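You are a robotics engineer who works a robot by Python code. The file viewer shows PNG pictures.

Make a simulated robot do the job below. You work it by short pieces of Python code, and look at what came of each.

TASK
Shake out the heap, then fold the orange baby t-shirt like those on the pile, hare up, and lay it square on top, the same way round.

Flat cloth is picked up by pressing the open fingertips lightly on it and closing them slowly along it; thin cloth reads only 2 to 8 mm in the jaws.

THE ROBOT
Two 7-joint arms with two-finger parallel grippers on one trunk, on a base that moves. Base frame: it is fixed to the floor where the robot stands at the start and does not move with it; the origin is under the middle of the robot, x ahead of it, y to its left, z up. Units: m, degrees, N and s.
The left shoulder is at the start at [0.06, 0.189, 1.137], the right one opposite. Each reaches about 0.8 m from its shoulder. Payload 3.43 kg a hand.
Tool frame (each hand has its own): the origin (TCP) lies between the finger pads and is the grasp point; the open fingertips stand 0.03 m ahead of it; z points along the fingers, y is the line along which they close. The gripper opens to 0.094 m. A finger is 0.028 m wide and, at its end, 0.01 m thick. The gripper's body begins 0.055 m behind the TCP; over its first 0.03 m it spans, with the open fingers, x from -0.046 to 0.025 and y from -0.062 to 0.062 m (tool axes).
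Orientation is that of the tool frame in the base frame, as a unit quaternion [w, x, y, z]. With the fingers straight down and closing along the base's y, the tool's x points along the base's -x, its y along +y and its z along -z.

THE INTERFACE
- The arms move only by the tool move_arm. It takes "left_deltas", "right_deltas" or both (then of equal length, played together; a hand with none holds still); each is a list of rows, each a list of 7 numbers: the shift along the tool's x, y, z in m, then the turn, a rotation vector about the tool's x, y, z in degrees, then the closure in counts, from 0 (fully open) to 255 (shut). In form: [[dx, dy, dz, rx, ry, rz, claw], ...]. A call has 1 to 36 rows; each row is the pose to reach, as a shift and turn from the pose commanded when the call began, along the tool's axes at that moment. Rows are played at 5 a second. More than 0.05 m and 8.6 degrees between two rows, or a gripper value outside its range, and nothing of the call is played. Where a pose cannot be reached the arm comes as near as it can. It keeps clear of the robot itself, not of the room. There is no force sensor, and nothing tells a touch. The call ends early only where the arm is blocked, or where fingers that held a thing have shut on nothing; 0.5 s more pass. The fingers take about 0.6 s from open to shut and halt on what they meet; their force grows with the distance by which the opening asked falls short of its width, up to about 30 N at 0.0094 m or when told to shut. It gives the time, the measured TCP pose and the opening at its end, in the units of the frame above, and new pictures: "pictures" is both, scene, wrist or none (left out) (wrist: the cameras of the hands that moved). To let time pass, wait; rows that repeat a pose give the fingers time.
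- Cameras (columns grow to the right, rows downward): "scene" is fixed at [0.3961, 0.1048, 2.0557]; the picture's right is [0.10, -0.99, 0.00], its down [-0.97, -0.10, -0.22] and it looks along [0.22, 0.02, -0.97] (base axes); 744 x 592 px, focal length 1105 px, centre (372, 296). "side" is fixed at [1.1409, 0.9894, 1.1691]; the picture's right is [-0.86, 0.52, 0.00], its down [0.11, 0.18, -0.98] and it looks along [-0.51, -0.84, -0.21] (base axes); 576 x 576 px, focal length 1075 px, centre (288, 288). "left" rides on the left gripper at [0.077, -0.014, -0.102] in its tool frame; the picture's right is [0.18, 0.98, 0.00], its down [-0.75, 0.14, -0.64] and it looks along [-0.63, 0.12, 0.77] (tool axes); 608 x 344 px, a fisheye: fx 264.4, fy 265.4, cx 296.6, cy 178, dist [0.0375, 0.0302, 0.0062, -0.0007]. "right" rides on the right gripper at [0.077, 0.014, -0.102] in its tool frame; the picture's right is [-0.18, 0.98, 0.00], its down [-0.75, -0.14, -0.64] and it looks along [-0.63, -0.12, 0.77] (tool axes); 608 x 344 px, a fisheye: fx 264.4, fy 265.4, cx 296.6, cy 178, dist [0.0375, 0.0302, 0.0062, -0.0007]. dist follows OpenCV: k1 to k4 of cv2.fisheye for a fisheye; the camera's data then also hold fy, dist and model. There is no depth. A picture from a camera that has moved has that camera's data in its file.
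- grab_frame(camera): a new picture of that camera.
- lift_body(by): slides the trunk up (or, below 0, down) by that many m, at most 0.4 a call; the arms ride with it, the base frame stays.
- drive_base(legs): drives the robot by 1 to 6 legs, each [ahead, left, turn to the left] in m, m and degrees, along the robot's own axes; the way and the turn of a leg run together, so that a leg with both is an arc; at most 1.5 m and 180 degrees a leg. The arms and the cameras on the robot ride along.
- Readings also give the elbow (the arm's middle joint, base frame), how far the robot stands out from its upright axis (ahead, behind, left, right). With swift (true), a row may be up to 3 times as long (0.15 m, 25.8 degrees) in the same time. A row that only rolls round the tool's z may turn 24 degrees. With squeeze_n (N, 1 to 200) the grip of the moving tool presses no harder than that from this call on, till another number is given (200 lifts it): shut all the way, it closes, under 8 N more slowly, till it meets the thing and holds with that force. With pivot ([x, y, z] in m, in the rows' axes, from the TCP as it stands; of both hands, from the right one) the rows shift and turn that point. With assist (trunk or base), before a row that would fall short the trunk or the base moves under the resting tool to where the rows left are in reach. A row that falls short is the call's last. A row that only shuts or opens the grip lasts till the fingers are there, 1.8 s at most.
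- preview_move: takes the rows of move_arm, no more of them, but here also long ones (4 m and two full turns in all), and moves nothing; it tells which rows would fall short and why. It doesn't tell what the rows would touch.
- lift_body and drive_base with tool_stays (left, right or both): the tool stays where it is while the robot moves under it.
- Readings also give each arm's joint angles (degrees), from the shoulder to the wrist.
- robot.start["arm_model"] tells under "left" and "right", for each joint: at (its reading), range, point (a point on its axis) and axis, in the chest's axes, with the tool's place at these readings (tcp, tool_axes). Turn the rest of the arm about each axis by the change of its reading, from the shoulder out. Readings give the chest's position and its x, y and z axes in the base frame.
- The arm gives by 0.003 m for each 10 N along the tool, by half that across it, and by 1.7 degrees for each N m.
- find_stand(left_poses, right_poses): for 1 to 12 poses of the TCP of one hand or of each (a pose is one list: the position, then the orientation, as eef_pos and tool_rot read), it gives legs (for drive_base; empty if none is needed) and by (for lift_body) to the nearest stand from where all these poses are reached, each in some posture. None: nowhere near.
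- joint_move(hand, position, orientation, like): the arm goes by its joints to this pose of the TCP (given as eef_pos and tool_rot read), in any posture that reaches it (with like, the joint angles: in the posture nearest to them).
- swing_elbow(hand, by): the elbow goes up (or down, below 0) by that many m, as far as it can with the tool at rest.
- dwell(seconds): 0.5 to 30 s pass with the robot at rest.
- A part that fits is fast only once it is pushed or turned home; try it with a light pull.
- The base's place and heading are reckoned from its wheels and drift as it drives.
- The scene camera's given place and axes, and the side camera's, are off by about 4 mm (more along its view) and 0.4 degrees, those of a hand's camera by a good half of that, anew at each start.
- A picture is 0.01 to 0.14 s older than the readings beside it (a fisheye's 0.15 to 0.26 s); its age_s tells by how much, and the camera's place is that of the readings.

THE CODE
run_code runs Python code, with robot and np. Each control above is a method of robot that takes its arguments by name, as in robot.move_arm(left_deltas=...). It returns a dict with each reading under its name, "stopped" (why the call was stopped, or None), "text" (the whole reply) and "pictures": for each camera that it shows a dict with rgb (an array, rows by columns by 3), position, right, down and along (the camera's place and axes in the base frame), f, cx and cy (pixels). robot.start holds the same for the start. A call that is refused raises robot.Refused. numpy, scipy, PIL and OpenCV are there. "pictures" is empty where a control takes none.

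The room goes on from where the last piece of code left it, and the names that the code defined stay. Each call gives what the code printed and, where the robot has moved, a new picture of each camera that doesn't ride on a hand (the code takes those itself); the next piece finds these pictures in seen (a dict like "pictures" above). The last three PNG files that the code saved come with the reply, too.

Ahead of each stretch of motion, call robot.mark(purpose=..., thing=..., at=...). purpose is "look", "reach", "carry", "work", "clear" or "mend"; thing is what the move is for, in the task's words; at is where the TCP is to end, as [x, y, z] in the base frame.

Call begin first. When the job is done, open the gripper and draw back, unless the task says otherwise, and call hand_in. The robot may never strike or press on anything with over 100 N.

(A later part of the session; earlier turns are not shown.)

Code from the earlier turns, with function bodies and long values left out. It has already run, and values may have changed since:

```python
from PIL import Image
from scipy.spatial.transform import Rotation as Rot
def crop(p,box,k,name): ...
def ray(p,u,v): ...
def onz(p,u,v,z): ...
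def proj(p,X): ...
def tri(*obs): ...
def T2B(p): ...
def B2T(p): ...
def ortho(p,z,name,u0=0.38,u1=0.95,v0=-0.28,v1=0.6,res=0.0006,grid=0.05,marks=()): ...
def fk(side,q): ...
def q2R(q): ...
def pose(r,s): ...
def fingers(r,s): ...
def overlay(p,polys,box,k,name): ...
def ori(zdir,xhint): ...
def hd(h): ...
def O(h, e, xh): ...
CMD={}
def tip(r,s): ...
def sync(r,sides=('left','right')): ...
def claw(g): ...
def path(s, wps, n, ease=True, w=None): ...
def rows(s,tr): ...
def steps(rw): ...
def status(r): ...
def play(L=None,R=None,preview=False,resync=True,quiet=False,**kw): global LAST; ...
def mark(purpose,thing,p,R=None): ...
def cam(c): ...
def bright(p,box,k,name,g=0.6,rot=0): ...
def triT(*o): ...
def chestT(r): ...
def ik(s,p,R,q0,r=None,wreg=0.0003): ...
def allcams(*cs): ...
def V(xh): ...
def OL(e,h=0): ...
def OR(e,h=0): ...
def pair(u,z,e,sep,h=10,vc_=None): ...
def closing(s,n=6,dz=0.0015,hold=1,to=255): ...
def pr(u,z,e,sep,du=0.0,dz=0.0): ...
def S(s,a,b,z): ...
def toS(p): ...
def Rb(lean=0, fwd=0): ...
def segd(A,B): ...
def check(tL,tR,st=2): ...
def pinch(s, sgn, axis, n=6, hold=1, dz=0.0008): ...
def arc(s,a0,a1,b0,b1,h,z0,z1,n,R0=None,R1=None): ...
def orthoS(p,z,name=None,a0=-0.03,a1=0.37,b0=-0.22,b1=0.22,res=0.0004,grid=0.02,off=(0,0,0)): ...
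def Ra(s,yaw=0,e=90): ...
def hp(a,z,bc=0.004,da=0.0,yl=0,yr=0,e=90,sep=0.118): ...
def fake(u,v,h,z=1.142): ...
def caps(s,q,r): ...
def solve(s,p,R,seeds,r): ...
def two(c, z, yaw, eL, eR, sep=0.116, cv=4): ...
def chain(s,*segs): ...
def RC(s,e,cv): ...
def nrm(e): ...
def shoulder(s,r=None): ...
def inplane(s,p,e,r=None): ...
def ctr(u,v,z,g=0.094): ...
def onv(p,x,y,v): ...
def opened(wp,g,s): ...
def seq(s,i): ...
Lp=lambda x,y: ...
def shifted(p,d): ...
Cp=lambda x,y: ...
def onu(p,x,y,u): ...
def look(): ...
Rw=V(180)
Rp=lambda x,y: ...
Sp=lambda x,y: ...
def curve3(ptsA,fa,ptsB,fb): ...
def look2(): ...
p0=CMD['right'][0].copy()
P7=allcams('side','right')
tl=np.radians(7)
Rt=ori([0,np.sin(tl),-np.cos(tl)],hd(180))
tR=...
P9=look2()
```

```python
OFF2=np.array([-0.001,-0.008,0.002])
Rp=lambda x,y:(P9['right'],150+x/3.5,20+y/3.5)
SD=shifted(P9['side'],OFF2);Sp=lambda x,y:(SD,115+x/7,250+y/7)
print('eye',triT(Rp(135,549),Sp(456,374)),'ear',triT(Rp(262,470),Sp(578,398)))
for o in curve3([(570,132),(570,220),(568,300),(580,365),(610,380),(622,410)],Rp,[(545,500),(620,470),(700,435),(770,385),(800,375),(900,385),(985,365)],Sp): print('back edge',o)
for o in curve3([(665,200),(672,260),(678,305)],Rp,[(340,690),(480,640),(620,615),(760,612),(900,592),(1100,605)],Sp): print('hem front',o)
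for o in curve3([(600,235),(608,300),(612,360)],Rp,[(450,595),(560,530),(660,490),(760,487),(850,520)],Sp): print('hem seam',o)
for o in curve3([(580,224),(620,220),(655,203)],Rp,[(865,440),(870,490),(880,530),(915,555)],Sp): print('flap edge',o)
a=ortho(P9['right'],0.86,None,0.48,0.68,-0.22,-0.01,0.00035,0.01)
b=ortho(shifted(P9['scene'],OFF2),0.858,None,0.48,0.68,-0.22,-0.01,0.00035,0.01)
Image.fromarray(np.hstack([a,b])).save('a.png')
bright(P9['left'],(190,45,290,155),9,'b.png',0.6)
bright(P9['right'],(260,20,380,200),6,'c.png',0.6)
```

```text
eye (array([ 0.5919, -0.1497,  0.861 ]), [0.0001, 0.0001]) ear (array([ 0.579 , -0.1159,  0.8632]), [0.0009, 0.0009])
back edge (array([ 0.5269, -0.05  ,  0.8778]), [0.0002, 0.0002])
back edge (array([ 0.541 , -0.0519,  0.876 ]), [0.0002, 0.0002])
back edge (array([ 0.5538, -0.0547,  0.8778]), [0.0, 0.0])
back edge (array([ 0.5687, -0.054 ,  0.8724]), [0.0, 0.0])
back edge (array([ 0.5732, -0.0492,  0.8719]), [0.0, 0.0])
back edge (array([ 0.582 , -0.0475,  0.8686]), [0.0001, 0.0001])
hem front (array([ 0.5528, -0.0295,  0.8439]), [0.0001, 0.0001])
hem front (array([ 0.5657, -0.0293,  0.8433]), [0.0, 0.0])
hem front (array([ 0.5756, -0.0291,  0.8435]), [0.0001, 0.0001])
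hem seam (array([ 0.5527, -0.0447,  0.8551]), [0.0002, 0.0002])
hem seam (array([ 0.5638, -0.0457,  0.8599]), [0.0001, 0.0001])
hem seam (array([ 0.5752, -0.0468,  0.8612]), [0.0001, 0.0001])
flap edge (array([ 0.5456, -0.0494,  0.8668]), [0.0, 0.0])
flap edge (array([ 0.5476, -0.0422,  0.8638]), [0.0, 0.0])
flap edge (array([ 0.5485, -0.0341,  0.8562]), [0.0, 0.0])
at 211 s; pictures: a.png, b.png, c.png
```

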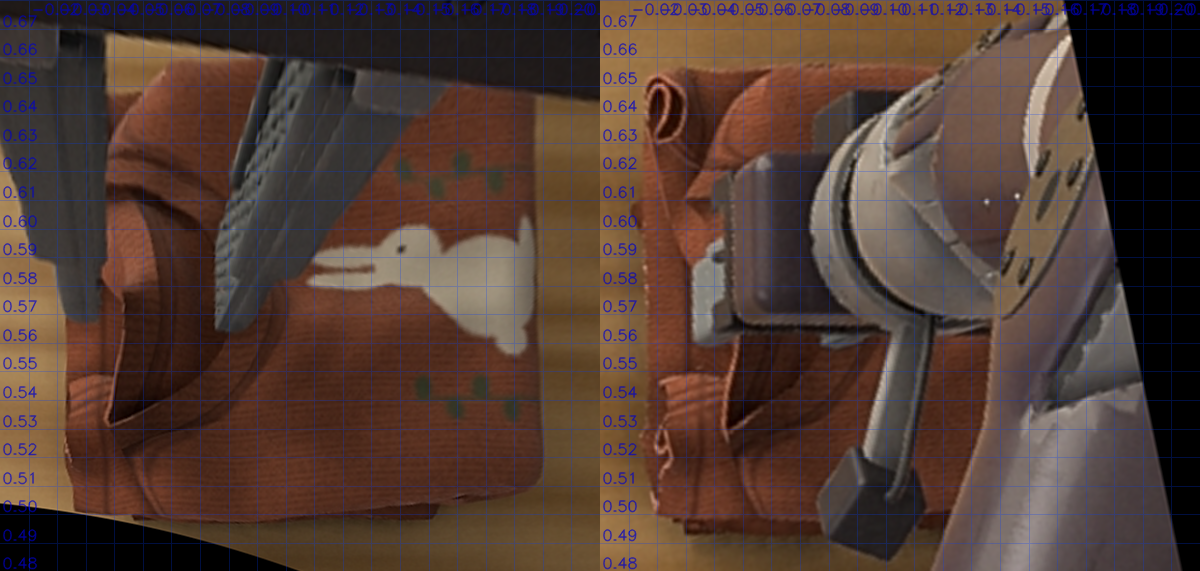

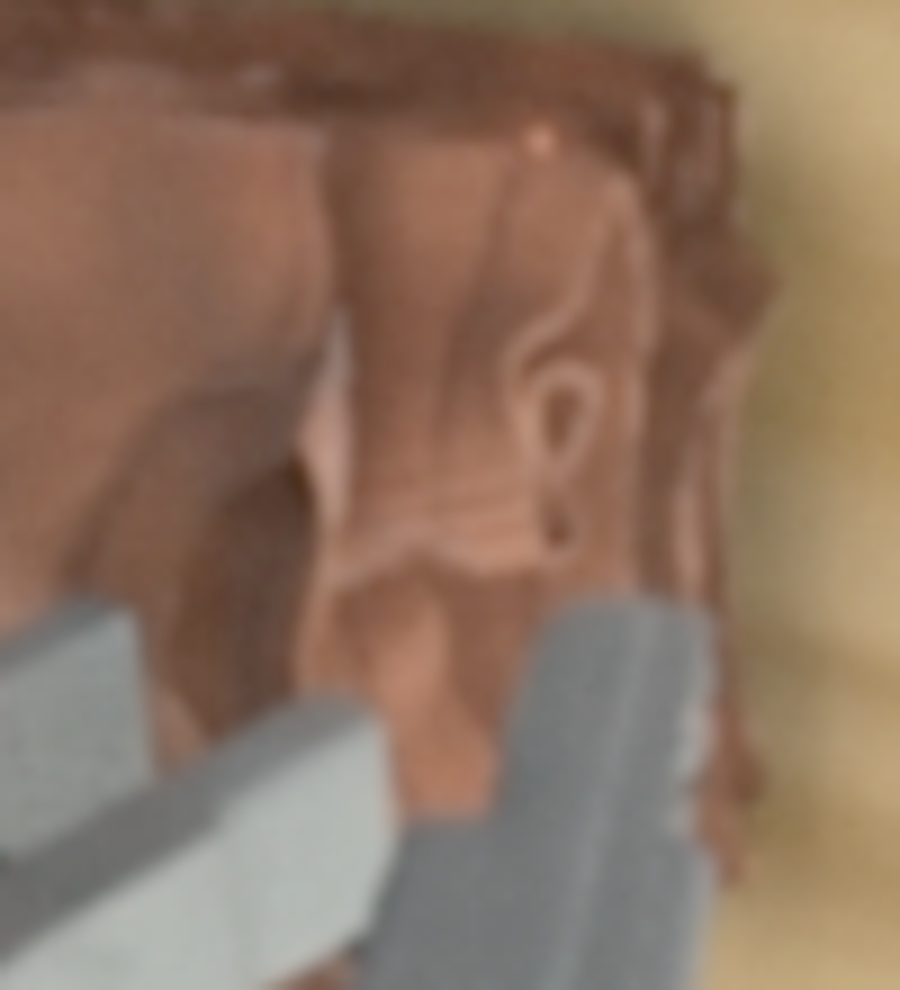

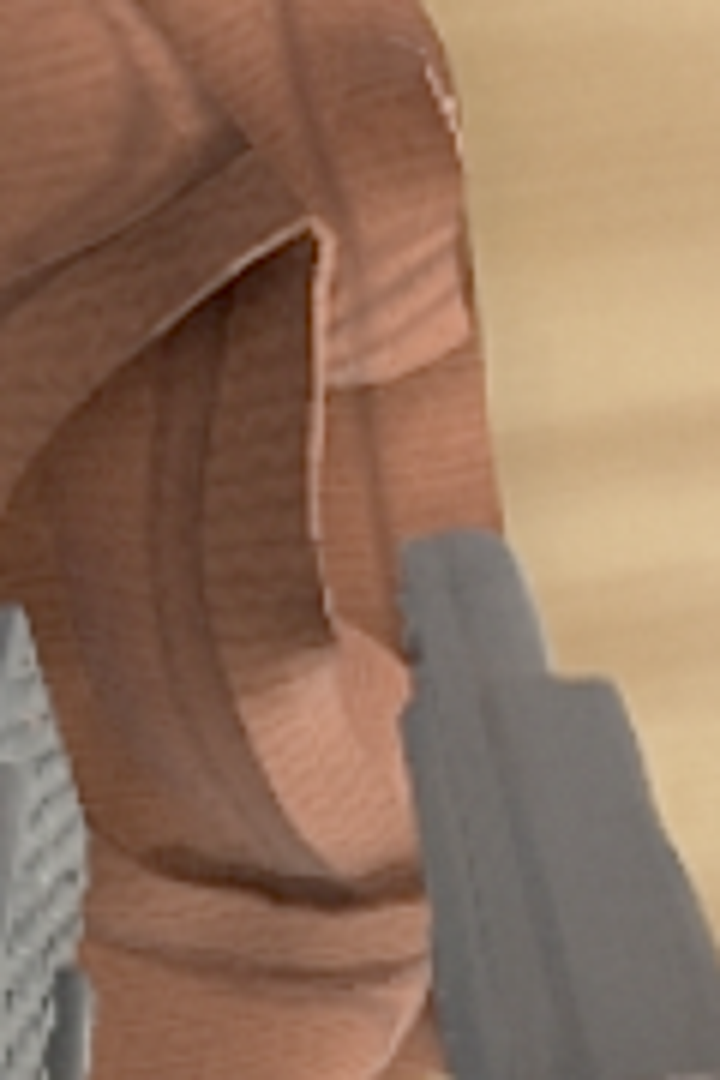

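```python
tl=np.radians(2);Rt=ori([0,np.sin(tl),-np.cos(tl)],hd(180));yv=np.array([0,np.cos(tl),np.sin(tl)])
def BW(v,z,g,R=Rt,u=0.568):
    y=R[:,1]*np.sign(R[1,1]);return (np.array([u,v,z])+y*g/2,R,claw(g))
tR=path('right',[BW(-0.077,0.872,0.033),BW(-0.077,0.858,0.035),BW(-0.076,0.8485,0.043)],9,w=[3,3,3])
mark('mend','hem and collar of the folded t-shirt',tR[-1][0],Rt)
r=play(R=tR)
P10=look2()
```

```text
right err mm [0.3 0.3 0.2] deg 0.54
left tip [0.504  0.0663 0.9556] z [ 0.008 -0.433 -0.901] x [-0.992  0.108 -0.061] gap 0.0355 q [-43.1, 14.2, 60.2, 81.9, 75.3, 18.2, -34.3]
right tip [ 0.5683 -0.0542  0.8494] z [-0.002  0.026 -1.   ] x [-1.     0.002  0.002] gap 0.0429 q [14.5, 44.4, 33.3, 97.3, 14.6, 5.6, -30.1]
t 213.2 stopped None chest [0.194 0.219 1.238]
at 213 s; pictures: scene, side, a.png, b.png, c.png
```

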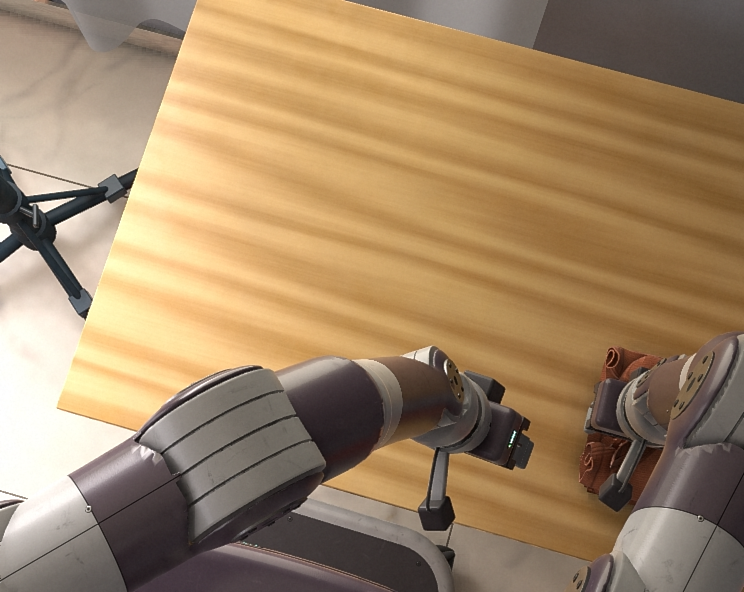

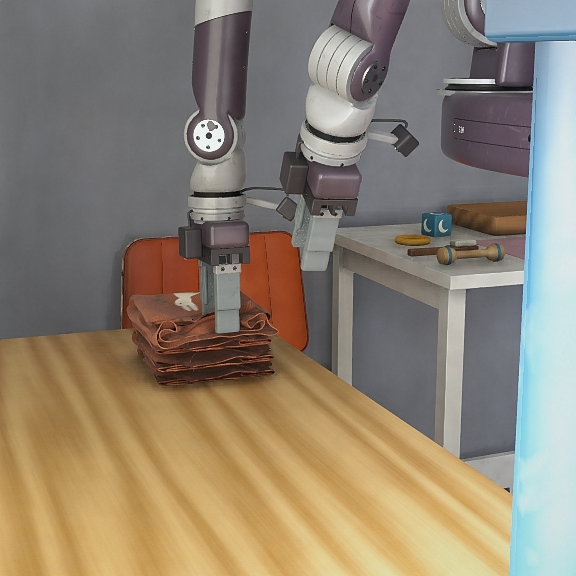

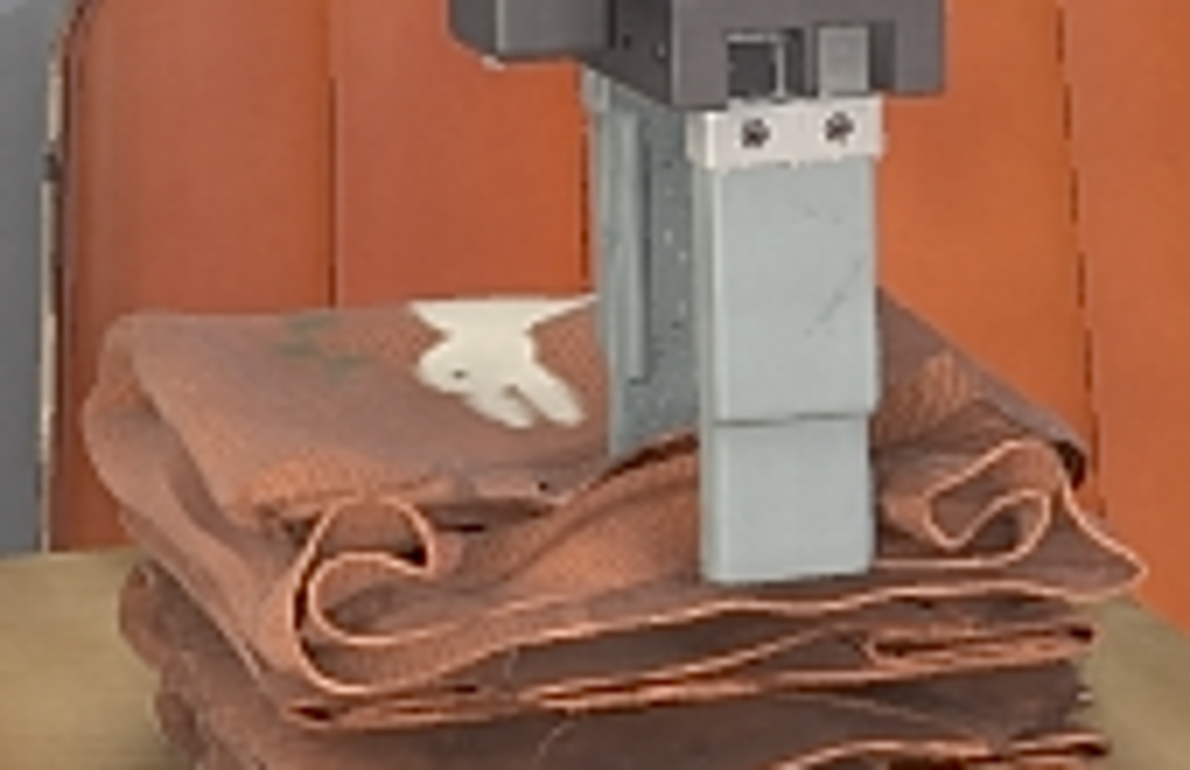

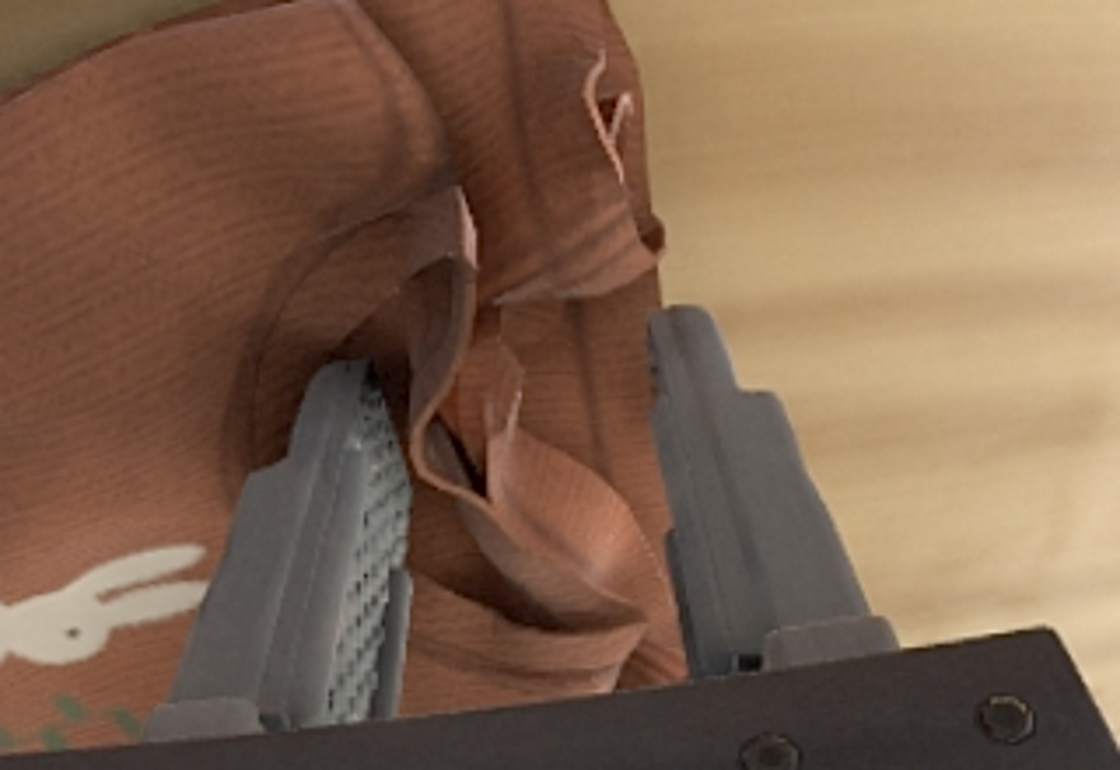

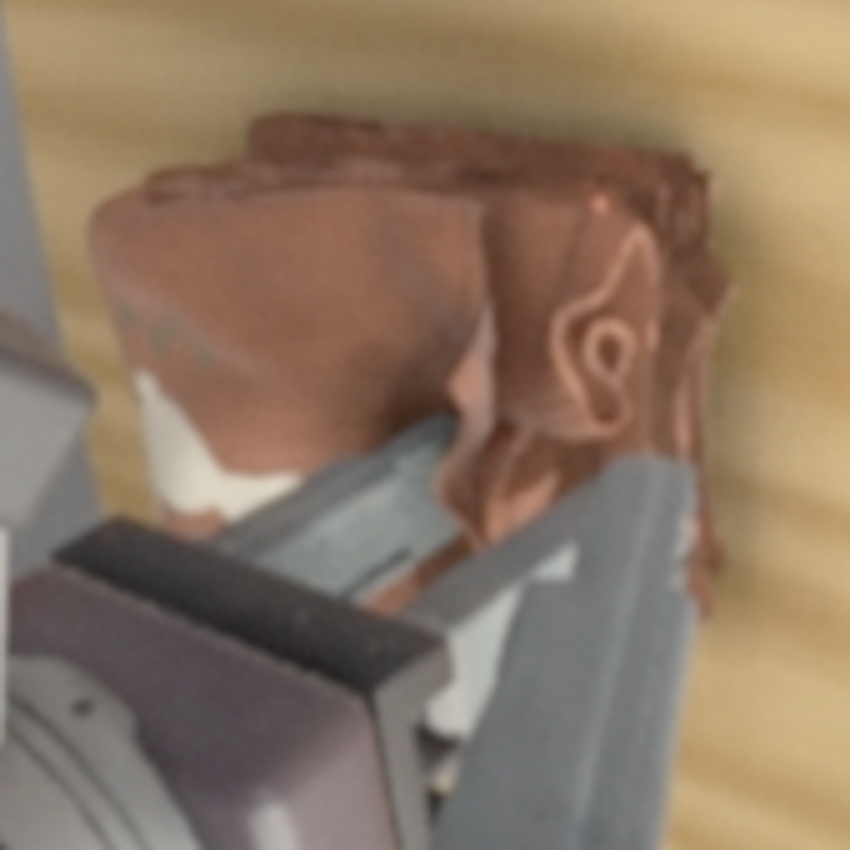

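```python
def avg(c,n=6):
    ps=[cam(c) for _ in range(n)];q=dict(ps[0]);q['rgb']=np.mean([p['rgb'] for p in ps],0).astype(np.uint8);return q
R10=avg('right');L10=avg('left');S10=avg('side')
bright(R10,(240,60,360,210),8,'a.png',0.6)
bright(L10,(200,65,270,145),12,'b.png',0.6)
bright(S10,(160,290,285,350),10,'c.png',0.7)
```

```text
at 213 s; pictures: a.png, b.png, c.png
```

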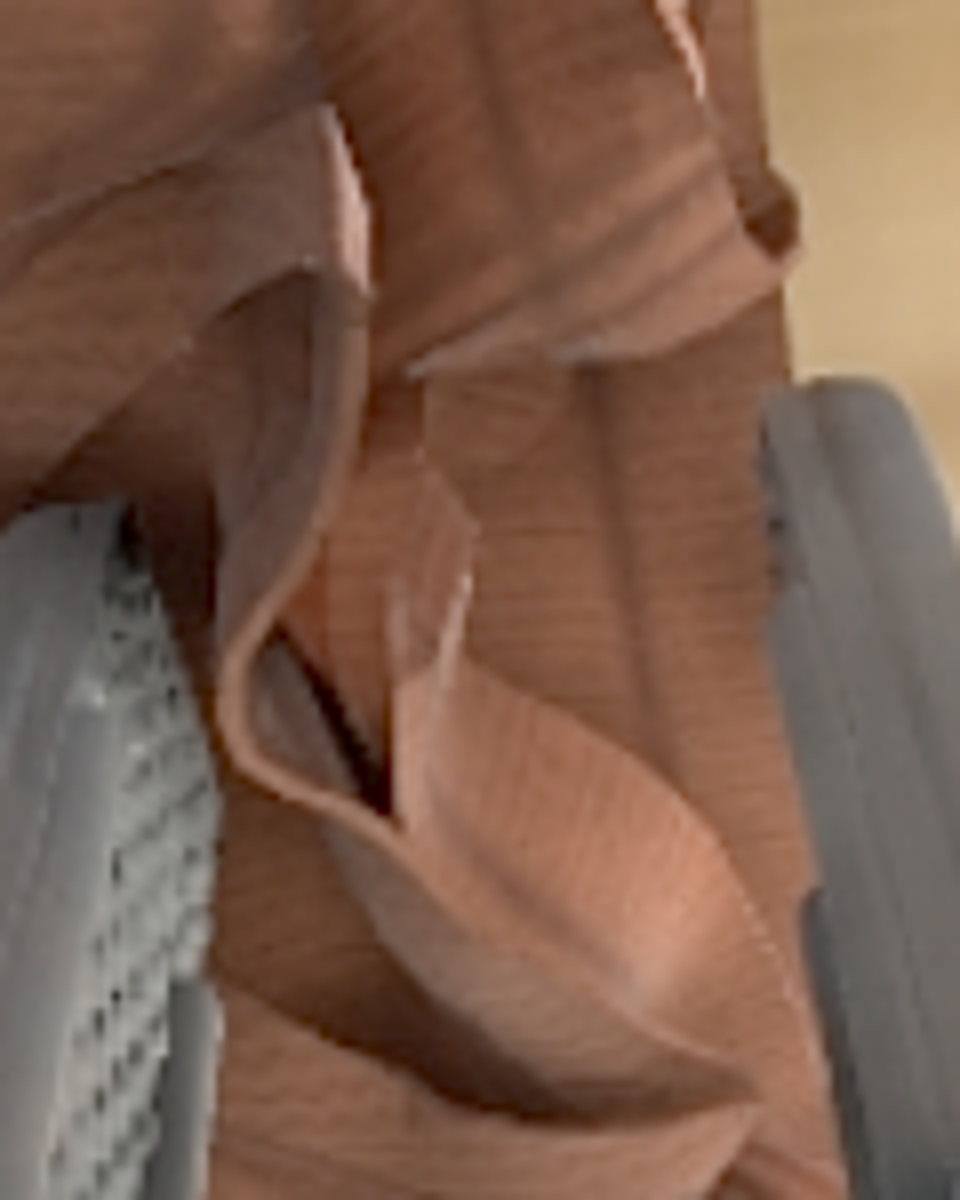

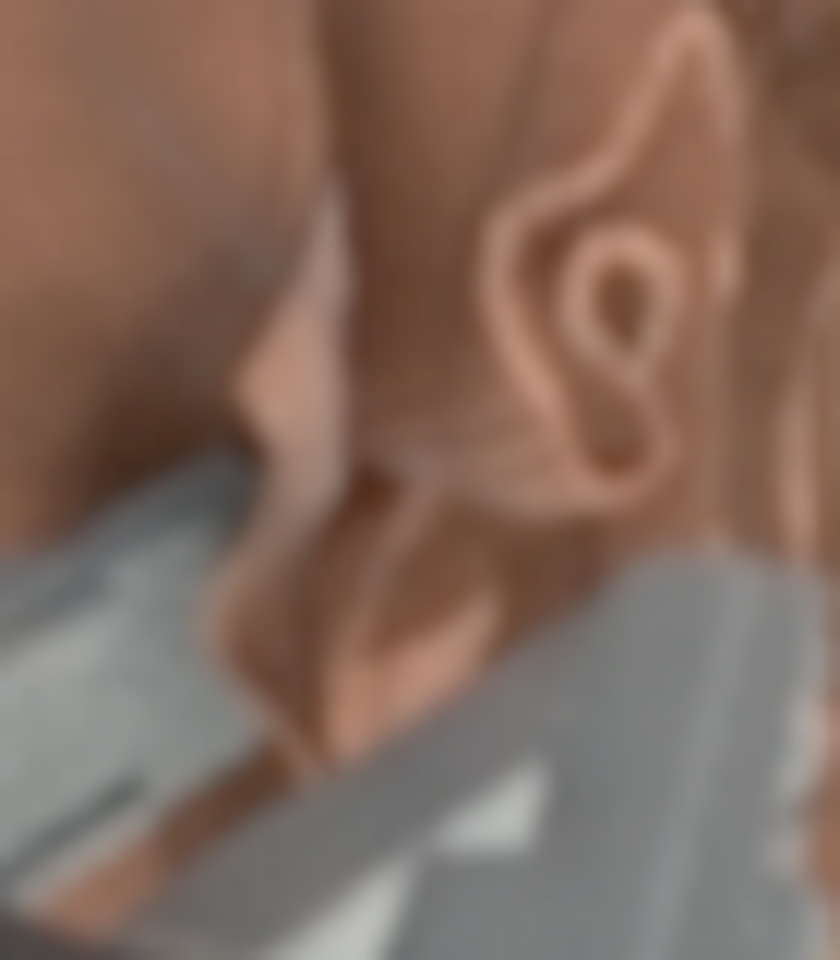

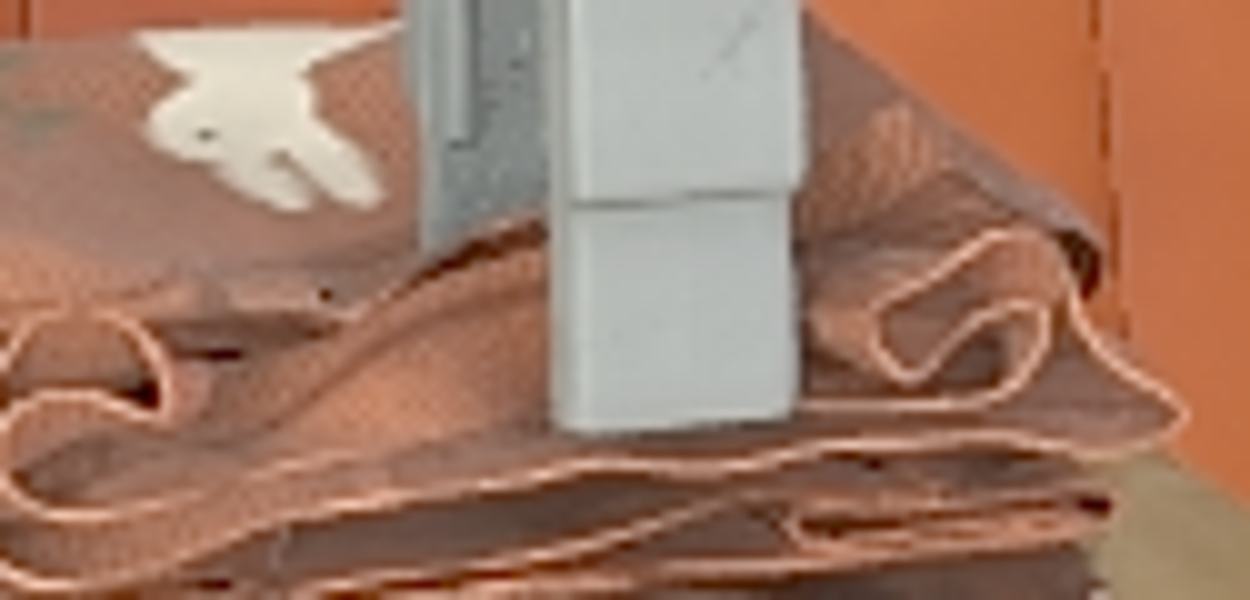

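```python
tR=path('right',[BW(-0.076,0.870,0.043,Rt,0.566),BW(-0.074,0.874,0.036,Rw,0.550)],7,w=[1,1])
mark('mend','collar of the folded t-shirt',tR[-1][0],Rw)
r=play(R=tR)
P11=look2()
```

```text
right err mm [-0.  -0.5  0.1] deg 0.66
left tip [0.5041 0.0662 0.9555] z [ 0.008 -0.433 -0.901] x [-0.992  0.108 -0.061] gap 0.0355 q [-43.1, 14.2, 60.1, 81.9, 75.3, 18.3, -34.3]
right tip [ 0.55   -0.0565  0.8741] z [ 0.003  0.01  -1.   ] x [-1.    -0.004 -0.003] gap 0.0359 q [15.1, 39.5, 32.1, 105.1, 9.8, 3.2, -26.3]
t 214.9 stopped None chest [0.193 0.219 1.238]
at 215 s; pictures: scene, side, a.png, b.png, c.png
```

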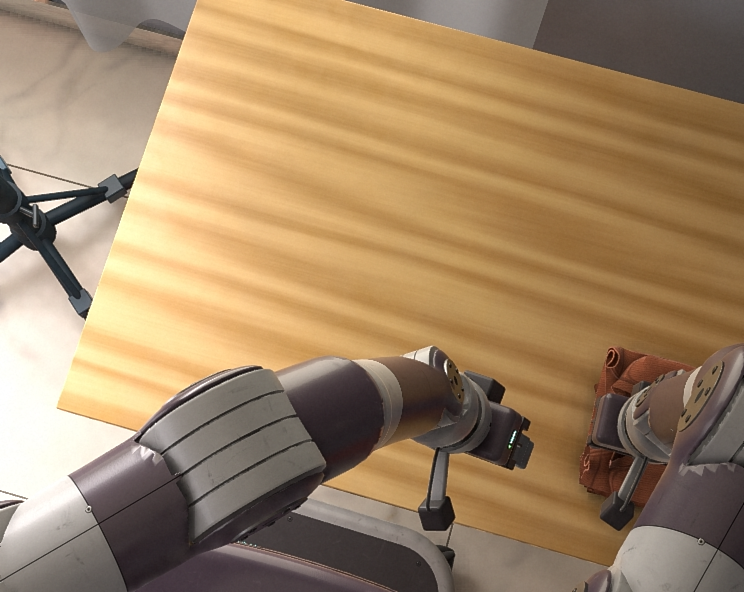

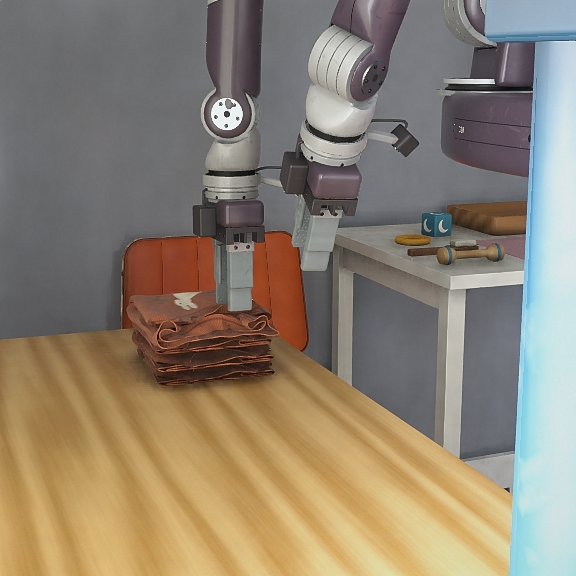

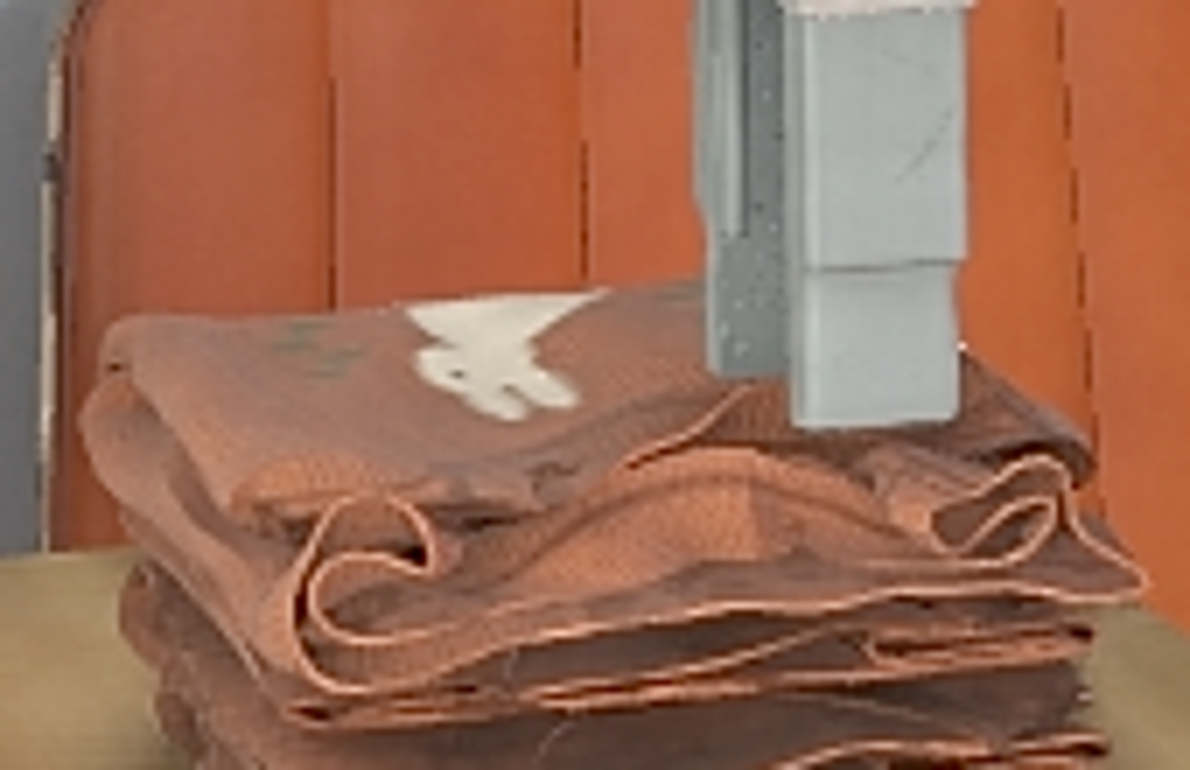

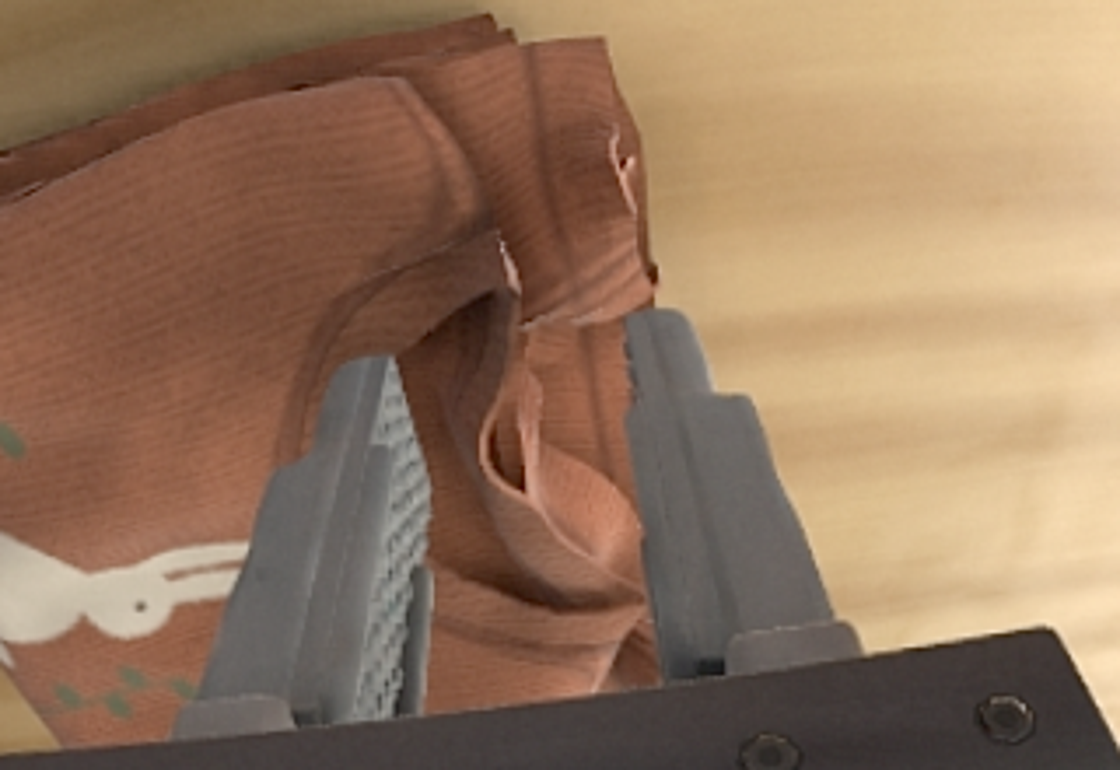

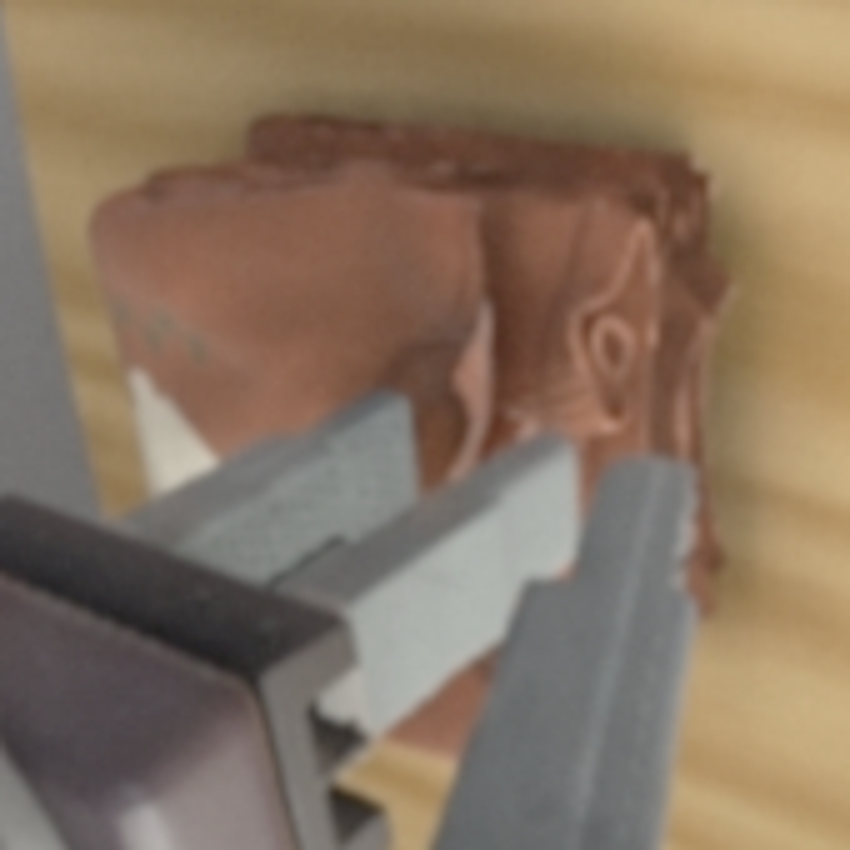

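```python
Rp=lambda x,y:(P11['right'],150+x/3.5,20+y/3.5)
SD=shifted(P11['side'],OFF2);Sp=lambda x,y:(SD,115+x/7,250+y/7)
print('eye',triT(Rp(140,606),Sp(456,374)))
for o in curve3([(515,295),(503,370),(485,440),(487,470),(525,495),(560,540)],Rp,[(600,480),(690,435),(745,390),(800,362),(880,350),(962,345)],Sp): print('band top',o)
for o in curve3([(523,360),(535,400),(530,450),(530,490)],Rp,[(620,470),(690,452),(750,447),(820,462),(870,490)],Sp): print('pleat top',o)
print('flap',triT(Rp(525,325),Sp(865,450)))
overlay(SD,fingers(r,'right'),(200,270,280,340),10,'b.png')
```

```text
eye (array([ 0.592 , -0.1492,  0.8612]), [0.0001, 0.0001])
band top (array([ 0.5283, -0.0528,  0.8816]), [0.0001, 0.0001])
band top (array([ 0.5406, -0.0569,  0.8809]), [0.0001, 0.0001])
band top (array([ 0.5546, -0.0626,  0.8778]), [0.0001, 0.0001])
band top (array([ 0.5633, -0.064 ,  0.8737]), [0.0, 0.0])
band top (array([ 0.5731, -0.059 ,  0.869 ]), [0.0, 0.0])
band top (array([ 0.5891, -0.0547,  0.8637]), [0.0, 0.0])
pleat top (array([ 0.5502, -0.0552,  0.8609]), [0.0001, 0.0001])
pleat top (array([ 0.5569, -0.0543,  0.8636]), [0.0001, 0.0001])
pleat top (array([ 0.5661, -0.0568,  0.8654]), [0.0001, 0.0001])
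pleat top (array([ 0.5752, -0.0583,  0.865 ]), [0.0001, 0.0001])
flap (array([ 0.5433, -0.0539,  0.8634]), [0.0009, 0.0009])
at 215 s; pictures: b.png
```

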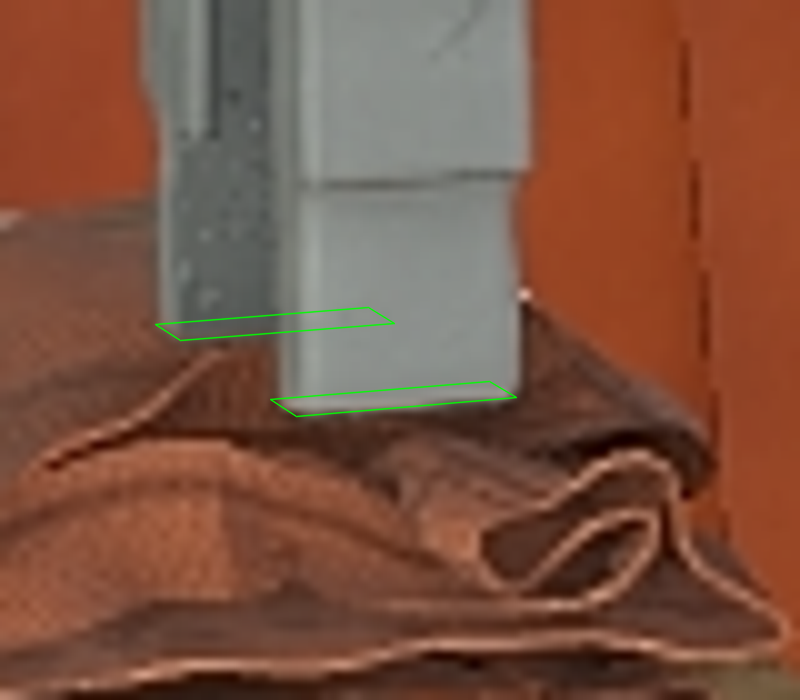

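```python
tR=chain('right',lambda:path('right',[((0.549,-0.058,0.8675),Rw,claw(0.026))],3),lambda:path('right',[((0.549,-0.059,0.867),Rw,255)],4,ease=False),lambda:path('right',[(None,None,255)],1,ease=False,w=[1]))
mark('mend','collar of the folded t-shirt',tR[-1][0],Rw)
r=play(R=tR,quiet=True);print(r['right_finger_gap'])
Ry=V(186)
tR=path('right',[((0.549,-0.056,0.883),Rw,255),((0.550,-0.038,0.886),Ry,255)],8,w=[1,1.3])
mark('work','top half of the folded t-shirt',tR[-1][0],Ry)
r=play(R=tR)
P12=look2()
```

```text
0.0019
right err mm [ 0.6 -1.1 -0.1] deg 0.59
left tip [0.5039 0.0663 0.9555] z [ 0.008 -0.433 -0.901] x [-0.992  0.108 -0.061] gap 0.0355 q [-43.1, 14.2, 60.1, 81.9, 75.3, 18.2, -34.3]
right tip [ 0.5506 -0.0391  0.8859] z [-0.01  -0.003 -1.   ] x [-0.995 -0.104  0.01 ] gap 0.0019 q [11.3, 39.8, 27.4, 109.7, -4.3, 3.5, -14.3]
t 219.7 stopped None chest [0.193 0.219 1.238]
at 220 s; pictures: scene, side, a.png, b.png, c.png
```

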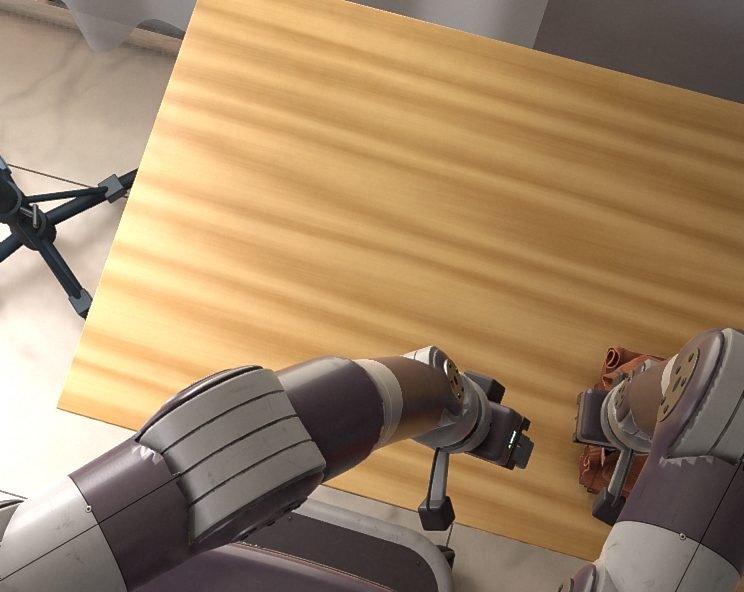

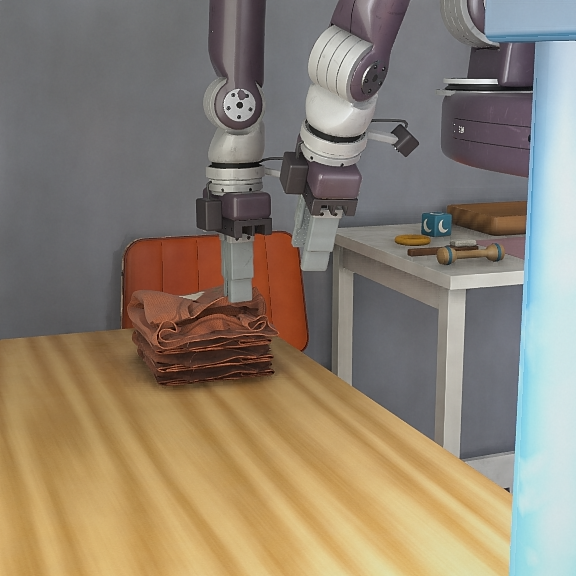

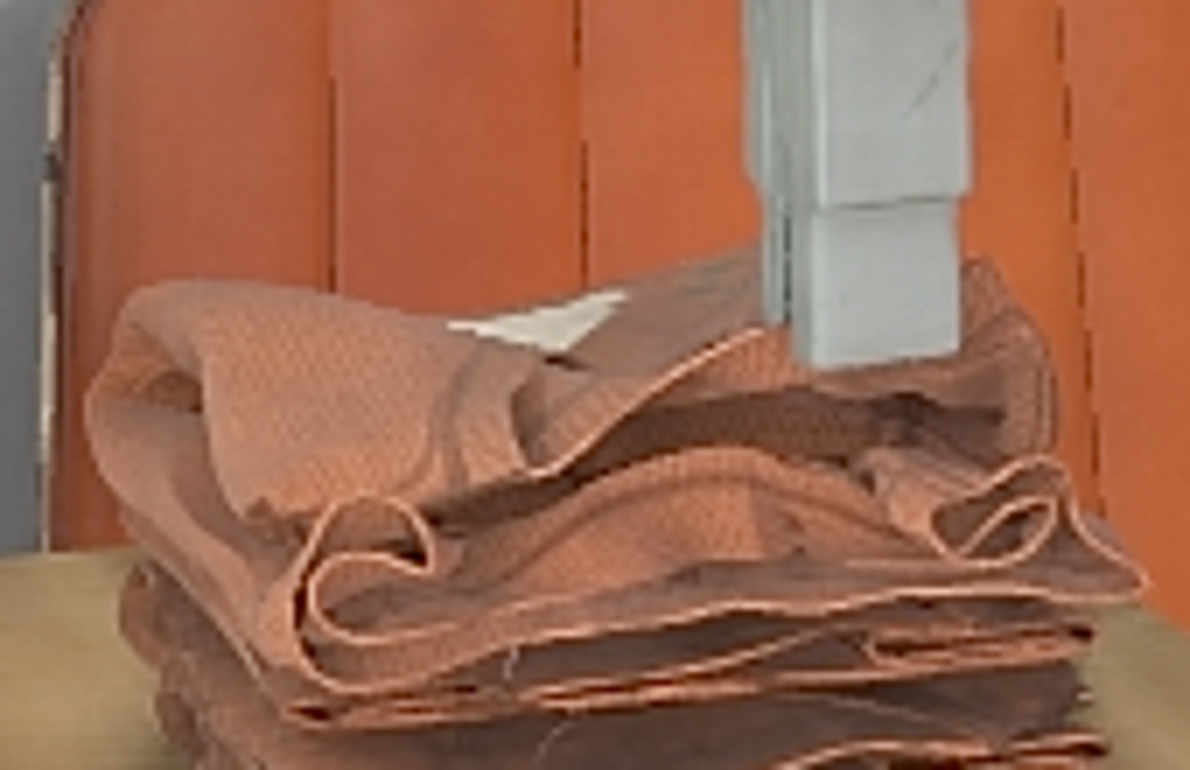

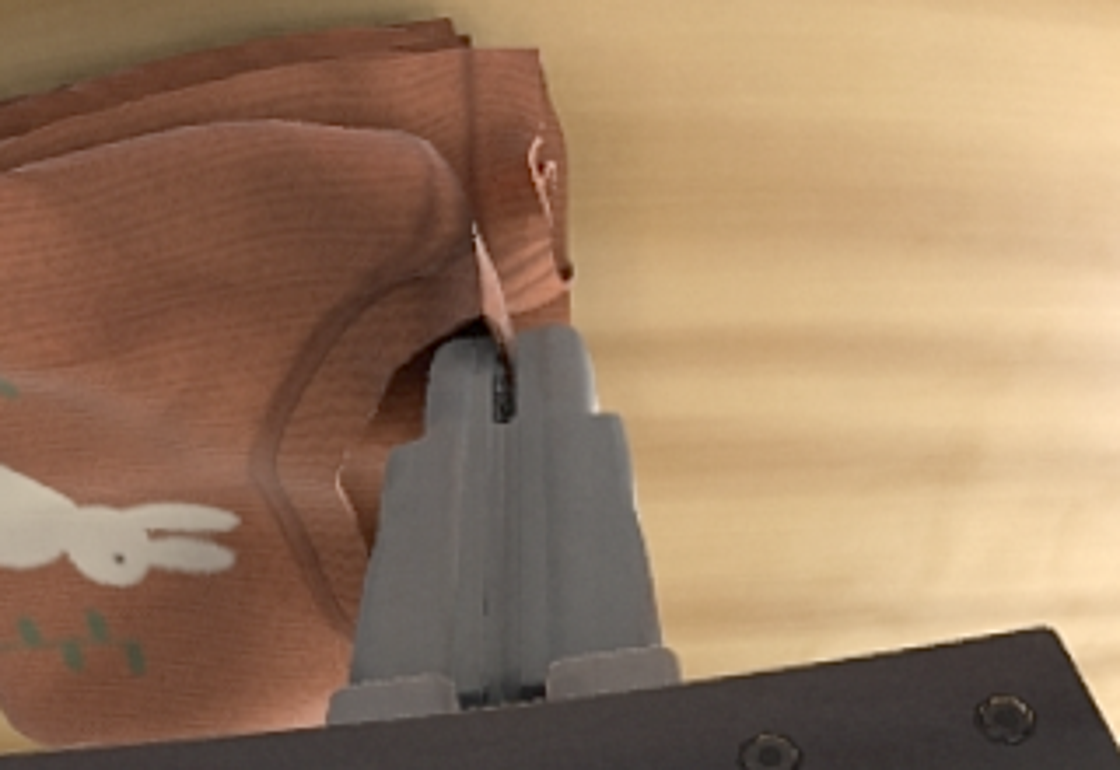

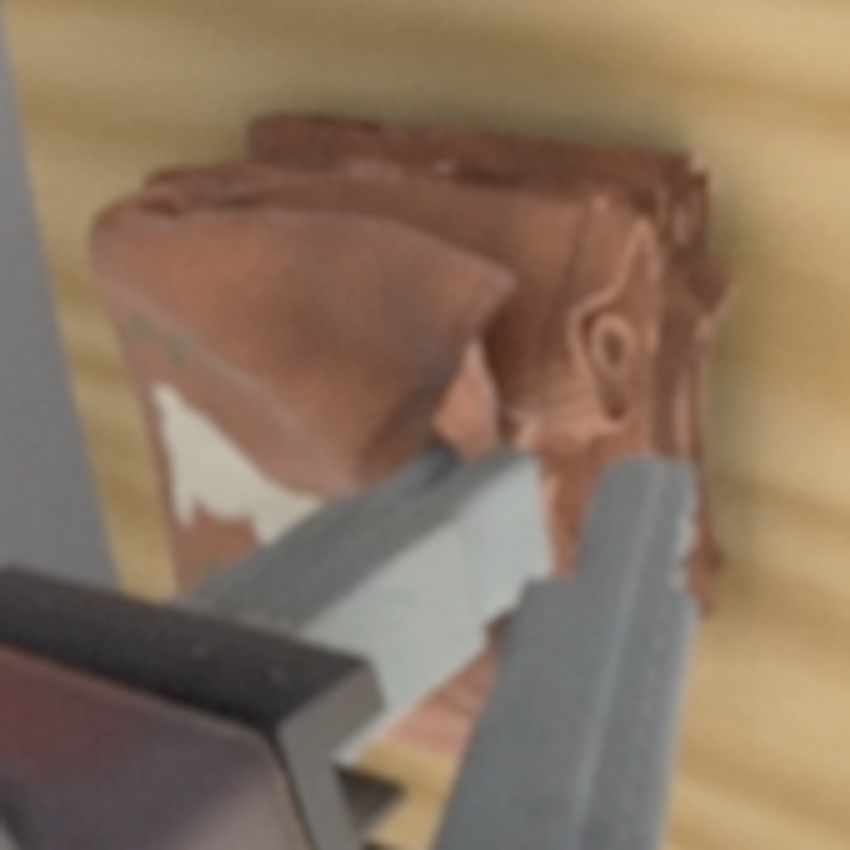

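```python
Rr=Rot.from_rotvec(np.radians(-18)*np.array([0,1.,0])).as_matrix()@V(188)
print(Rr[:,2],Rr[:,0])
tR=path('right',[((0.553,-0.044,0.910),Rr,255)],7)
t=play(R=tR,preview=True)
if 'every row' in t:
    mark('work','top half of the folded t-shirt',tR[-1][0],Rr)
    r=play(R=tR)
    P13=look2()
```

```text
[ 0.30901699  0.         -0.95105652] [-0.9418009  -0.1391731  -0.30600966]
{'right_deltas': (7, (np.float64(0.0051), np.float64(3.81)))}
every row is in reach
right err mm [-0.2  1.  -0.1] deg 0.51
left tip [0.5044 0.0662 0.9554] z [ 0.008 -0.433 -0.901] x [-0.992  0.108 -0.061] gap 0.0355 q [-43.0, 14.3, 60.1, 81.9, 75.2, 18.3, -34.3]
right tip [ 0.5528 -0.043   0.9099] z [ 0.315  0.005 -0.949] x [-0.939 -0.143 -0.313] gap 0.0019 q [16.5, 32.0, 33.7, 122.0, -13.3, -25.9, -13.1]
t 221.6 stopped None chest [0.193 0.219 1.238]
at 222 s; pictures: scene, side, a.png, b.png, c.png
```

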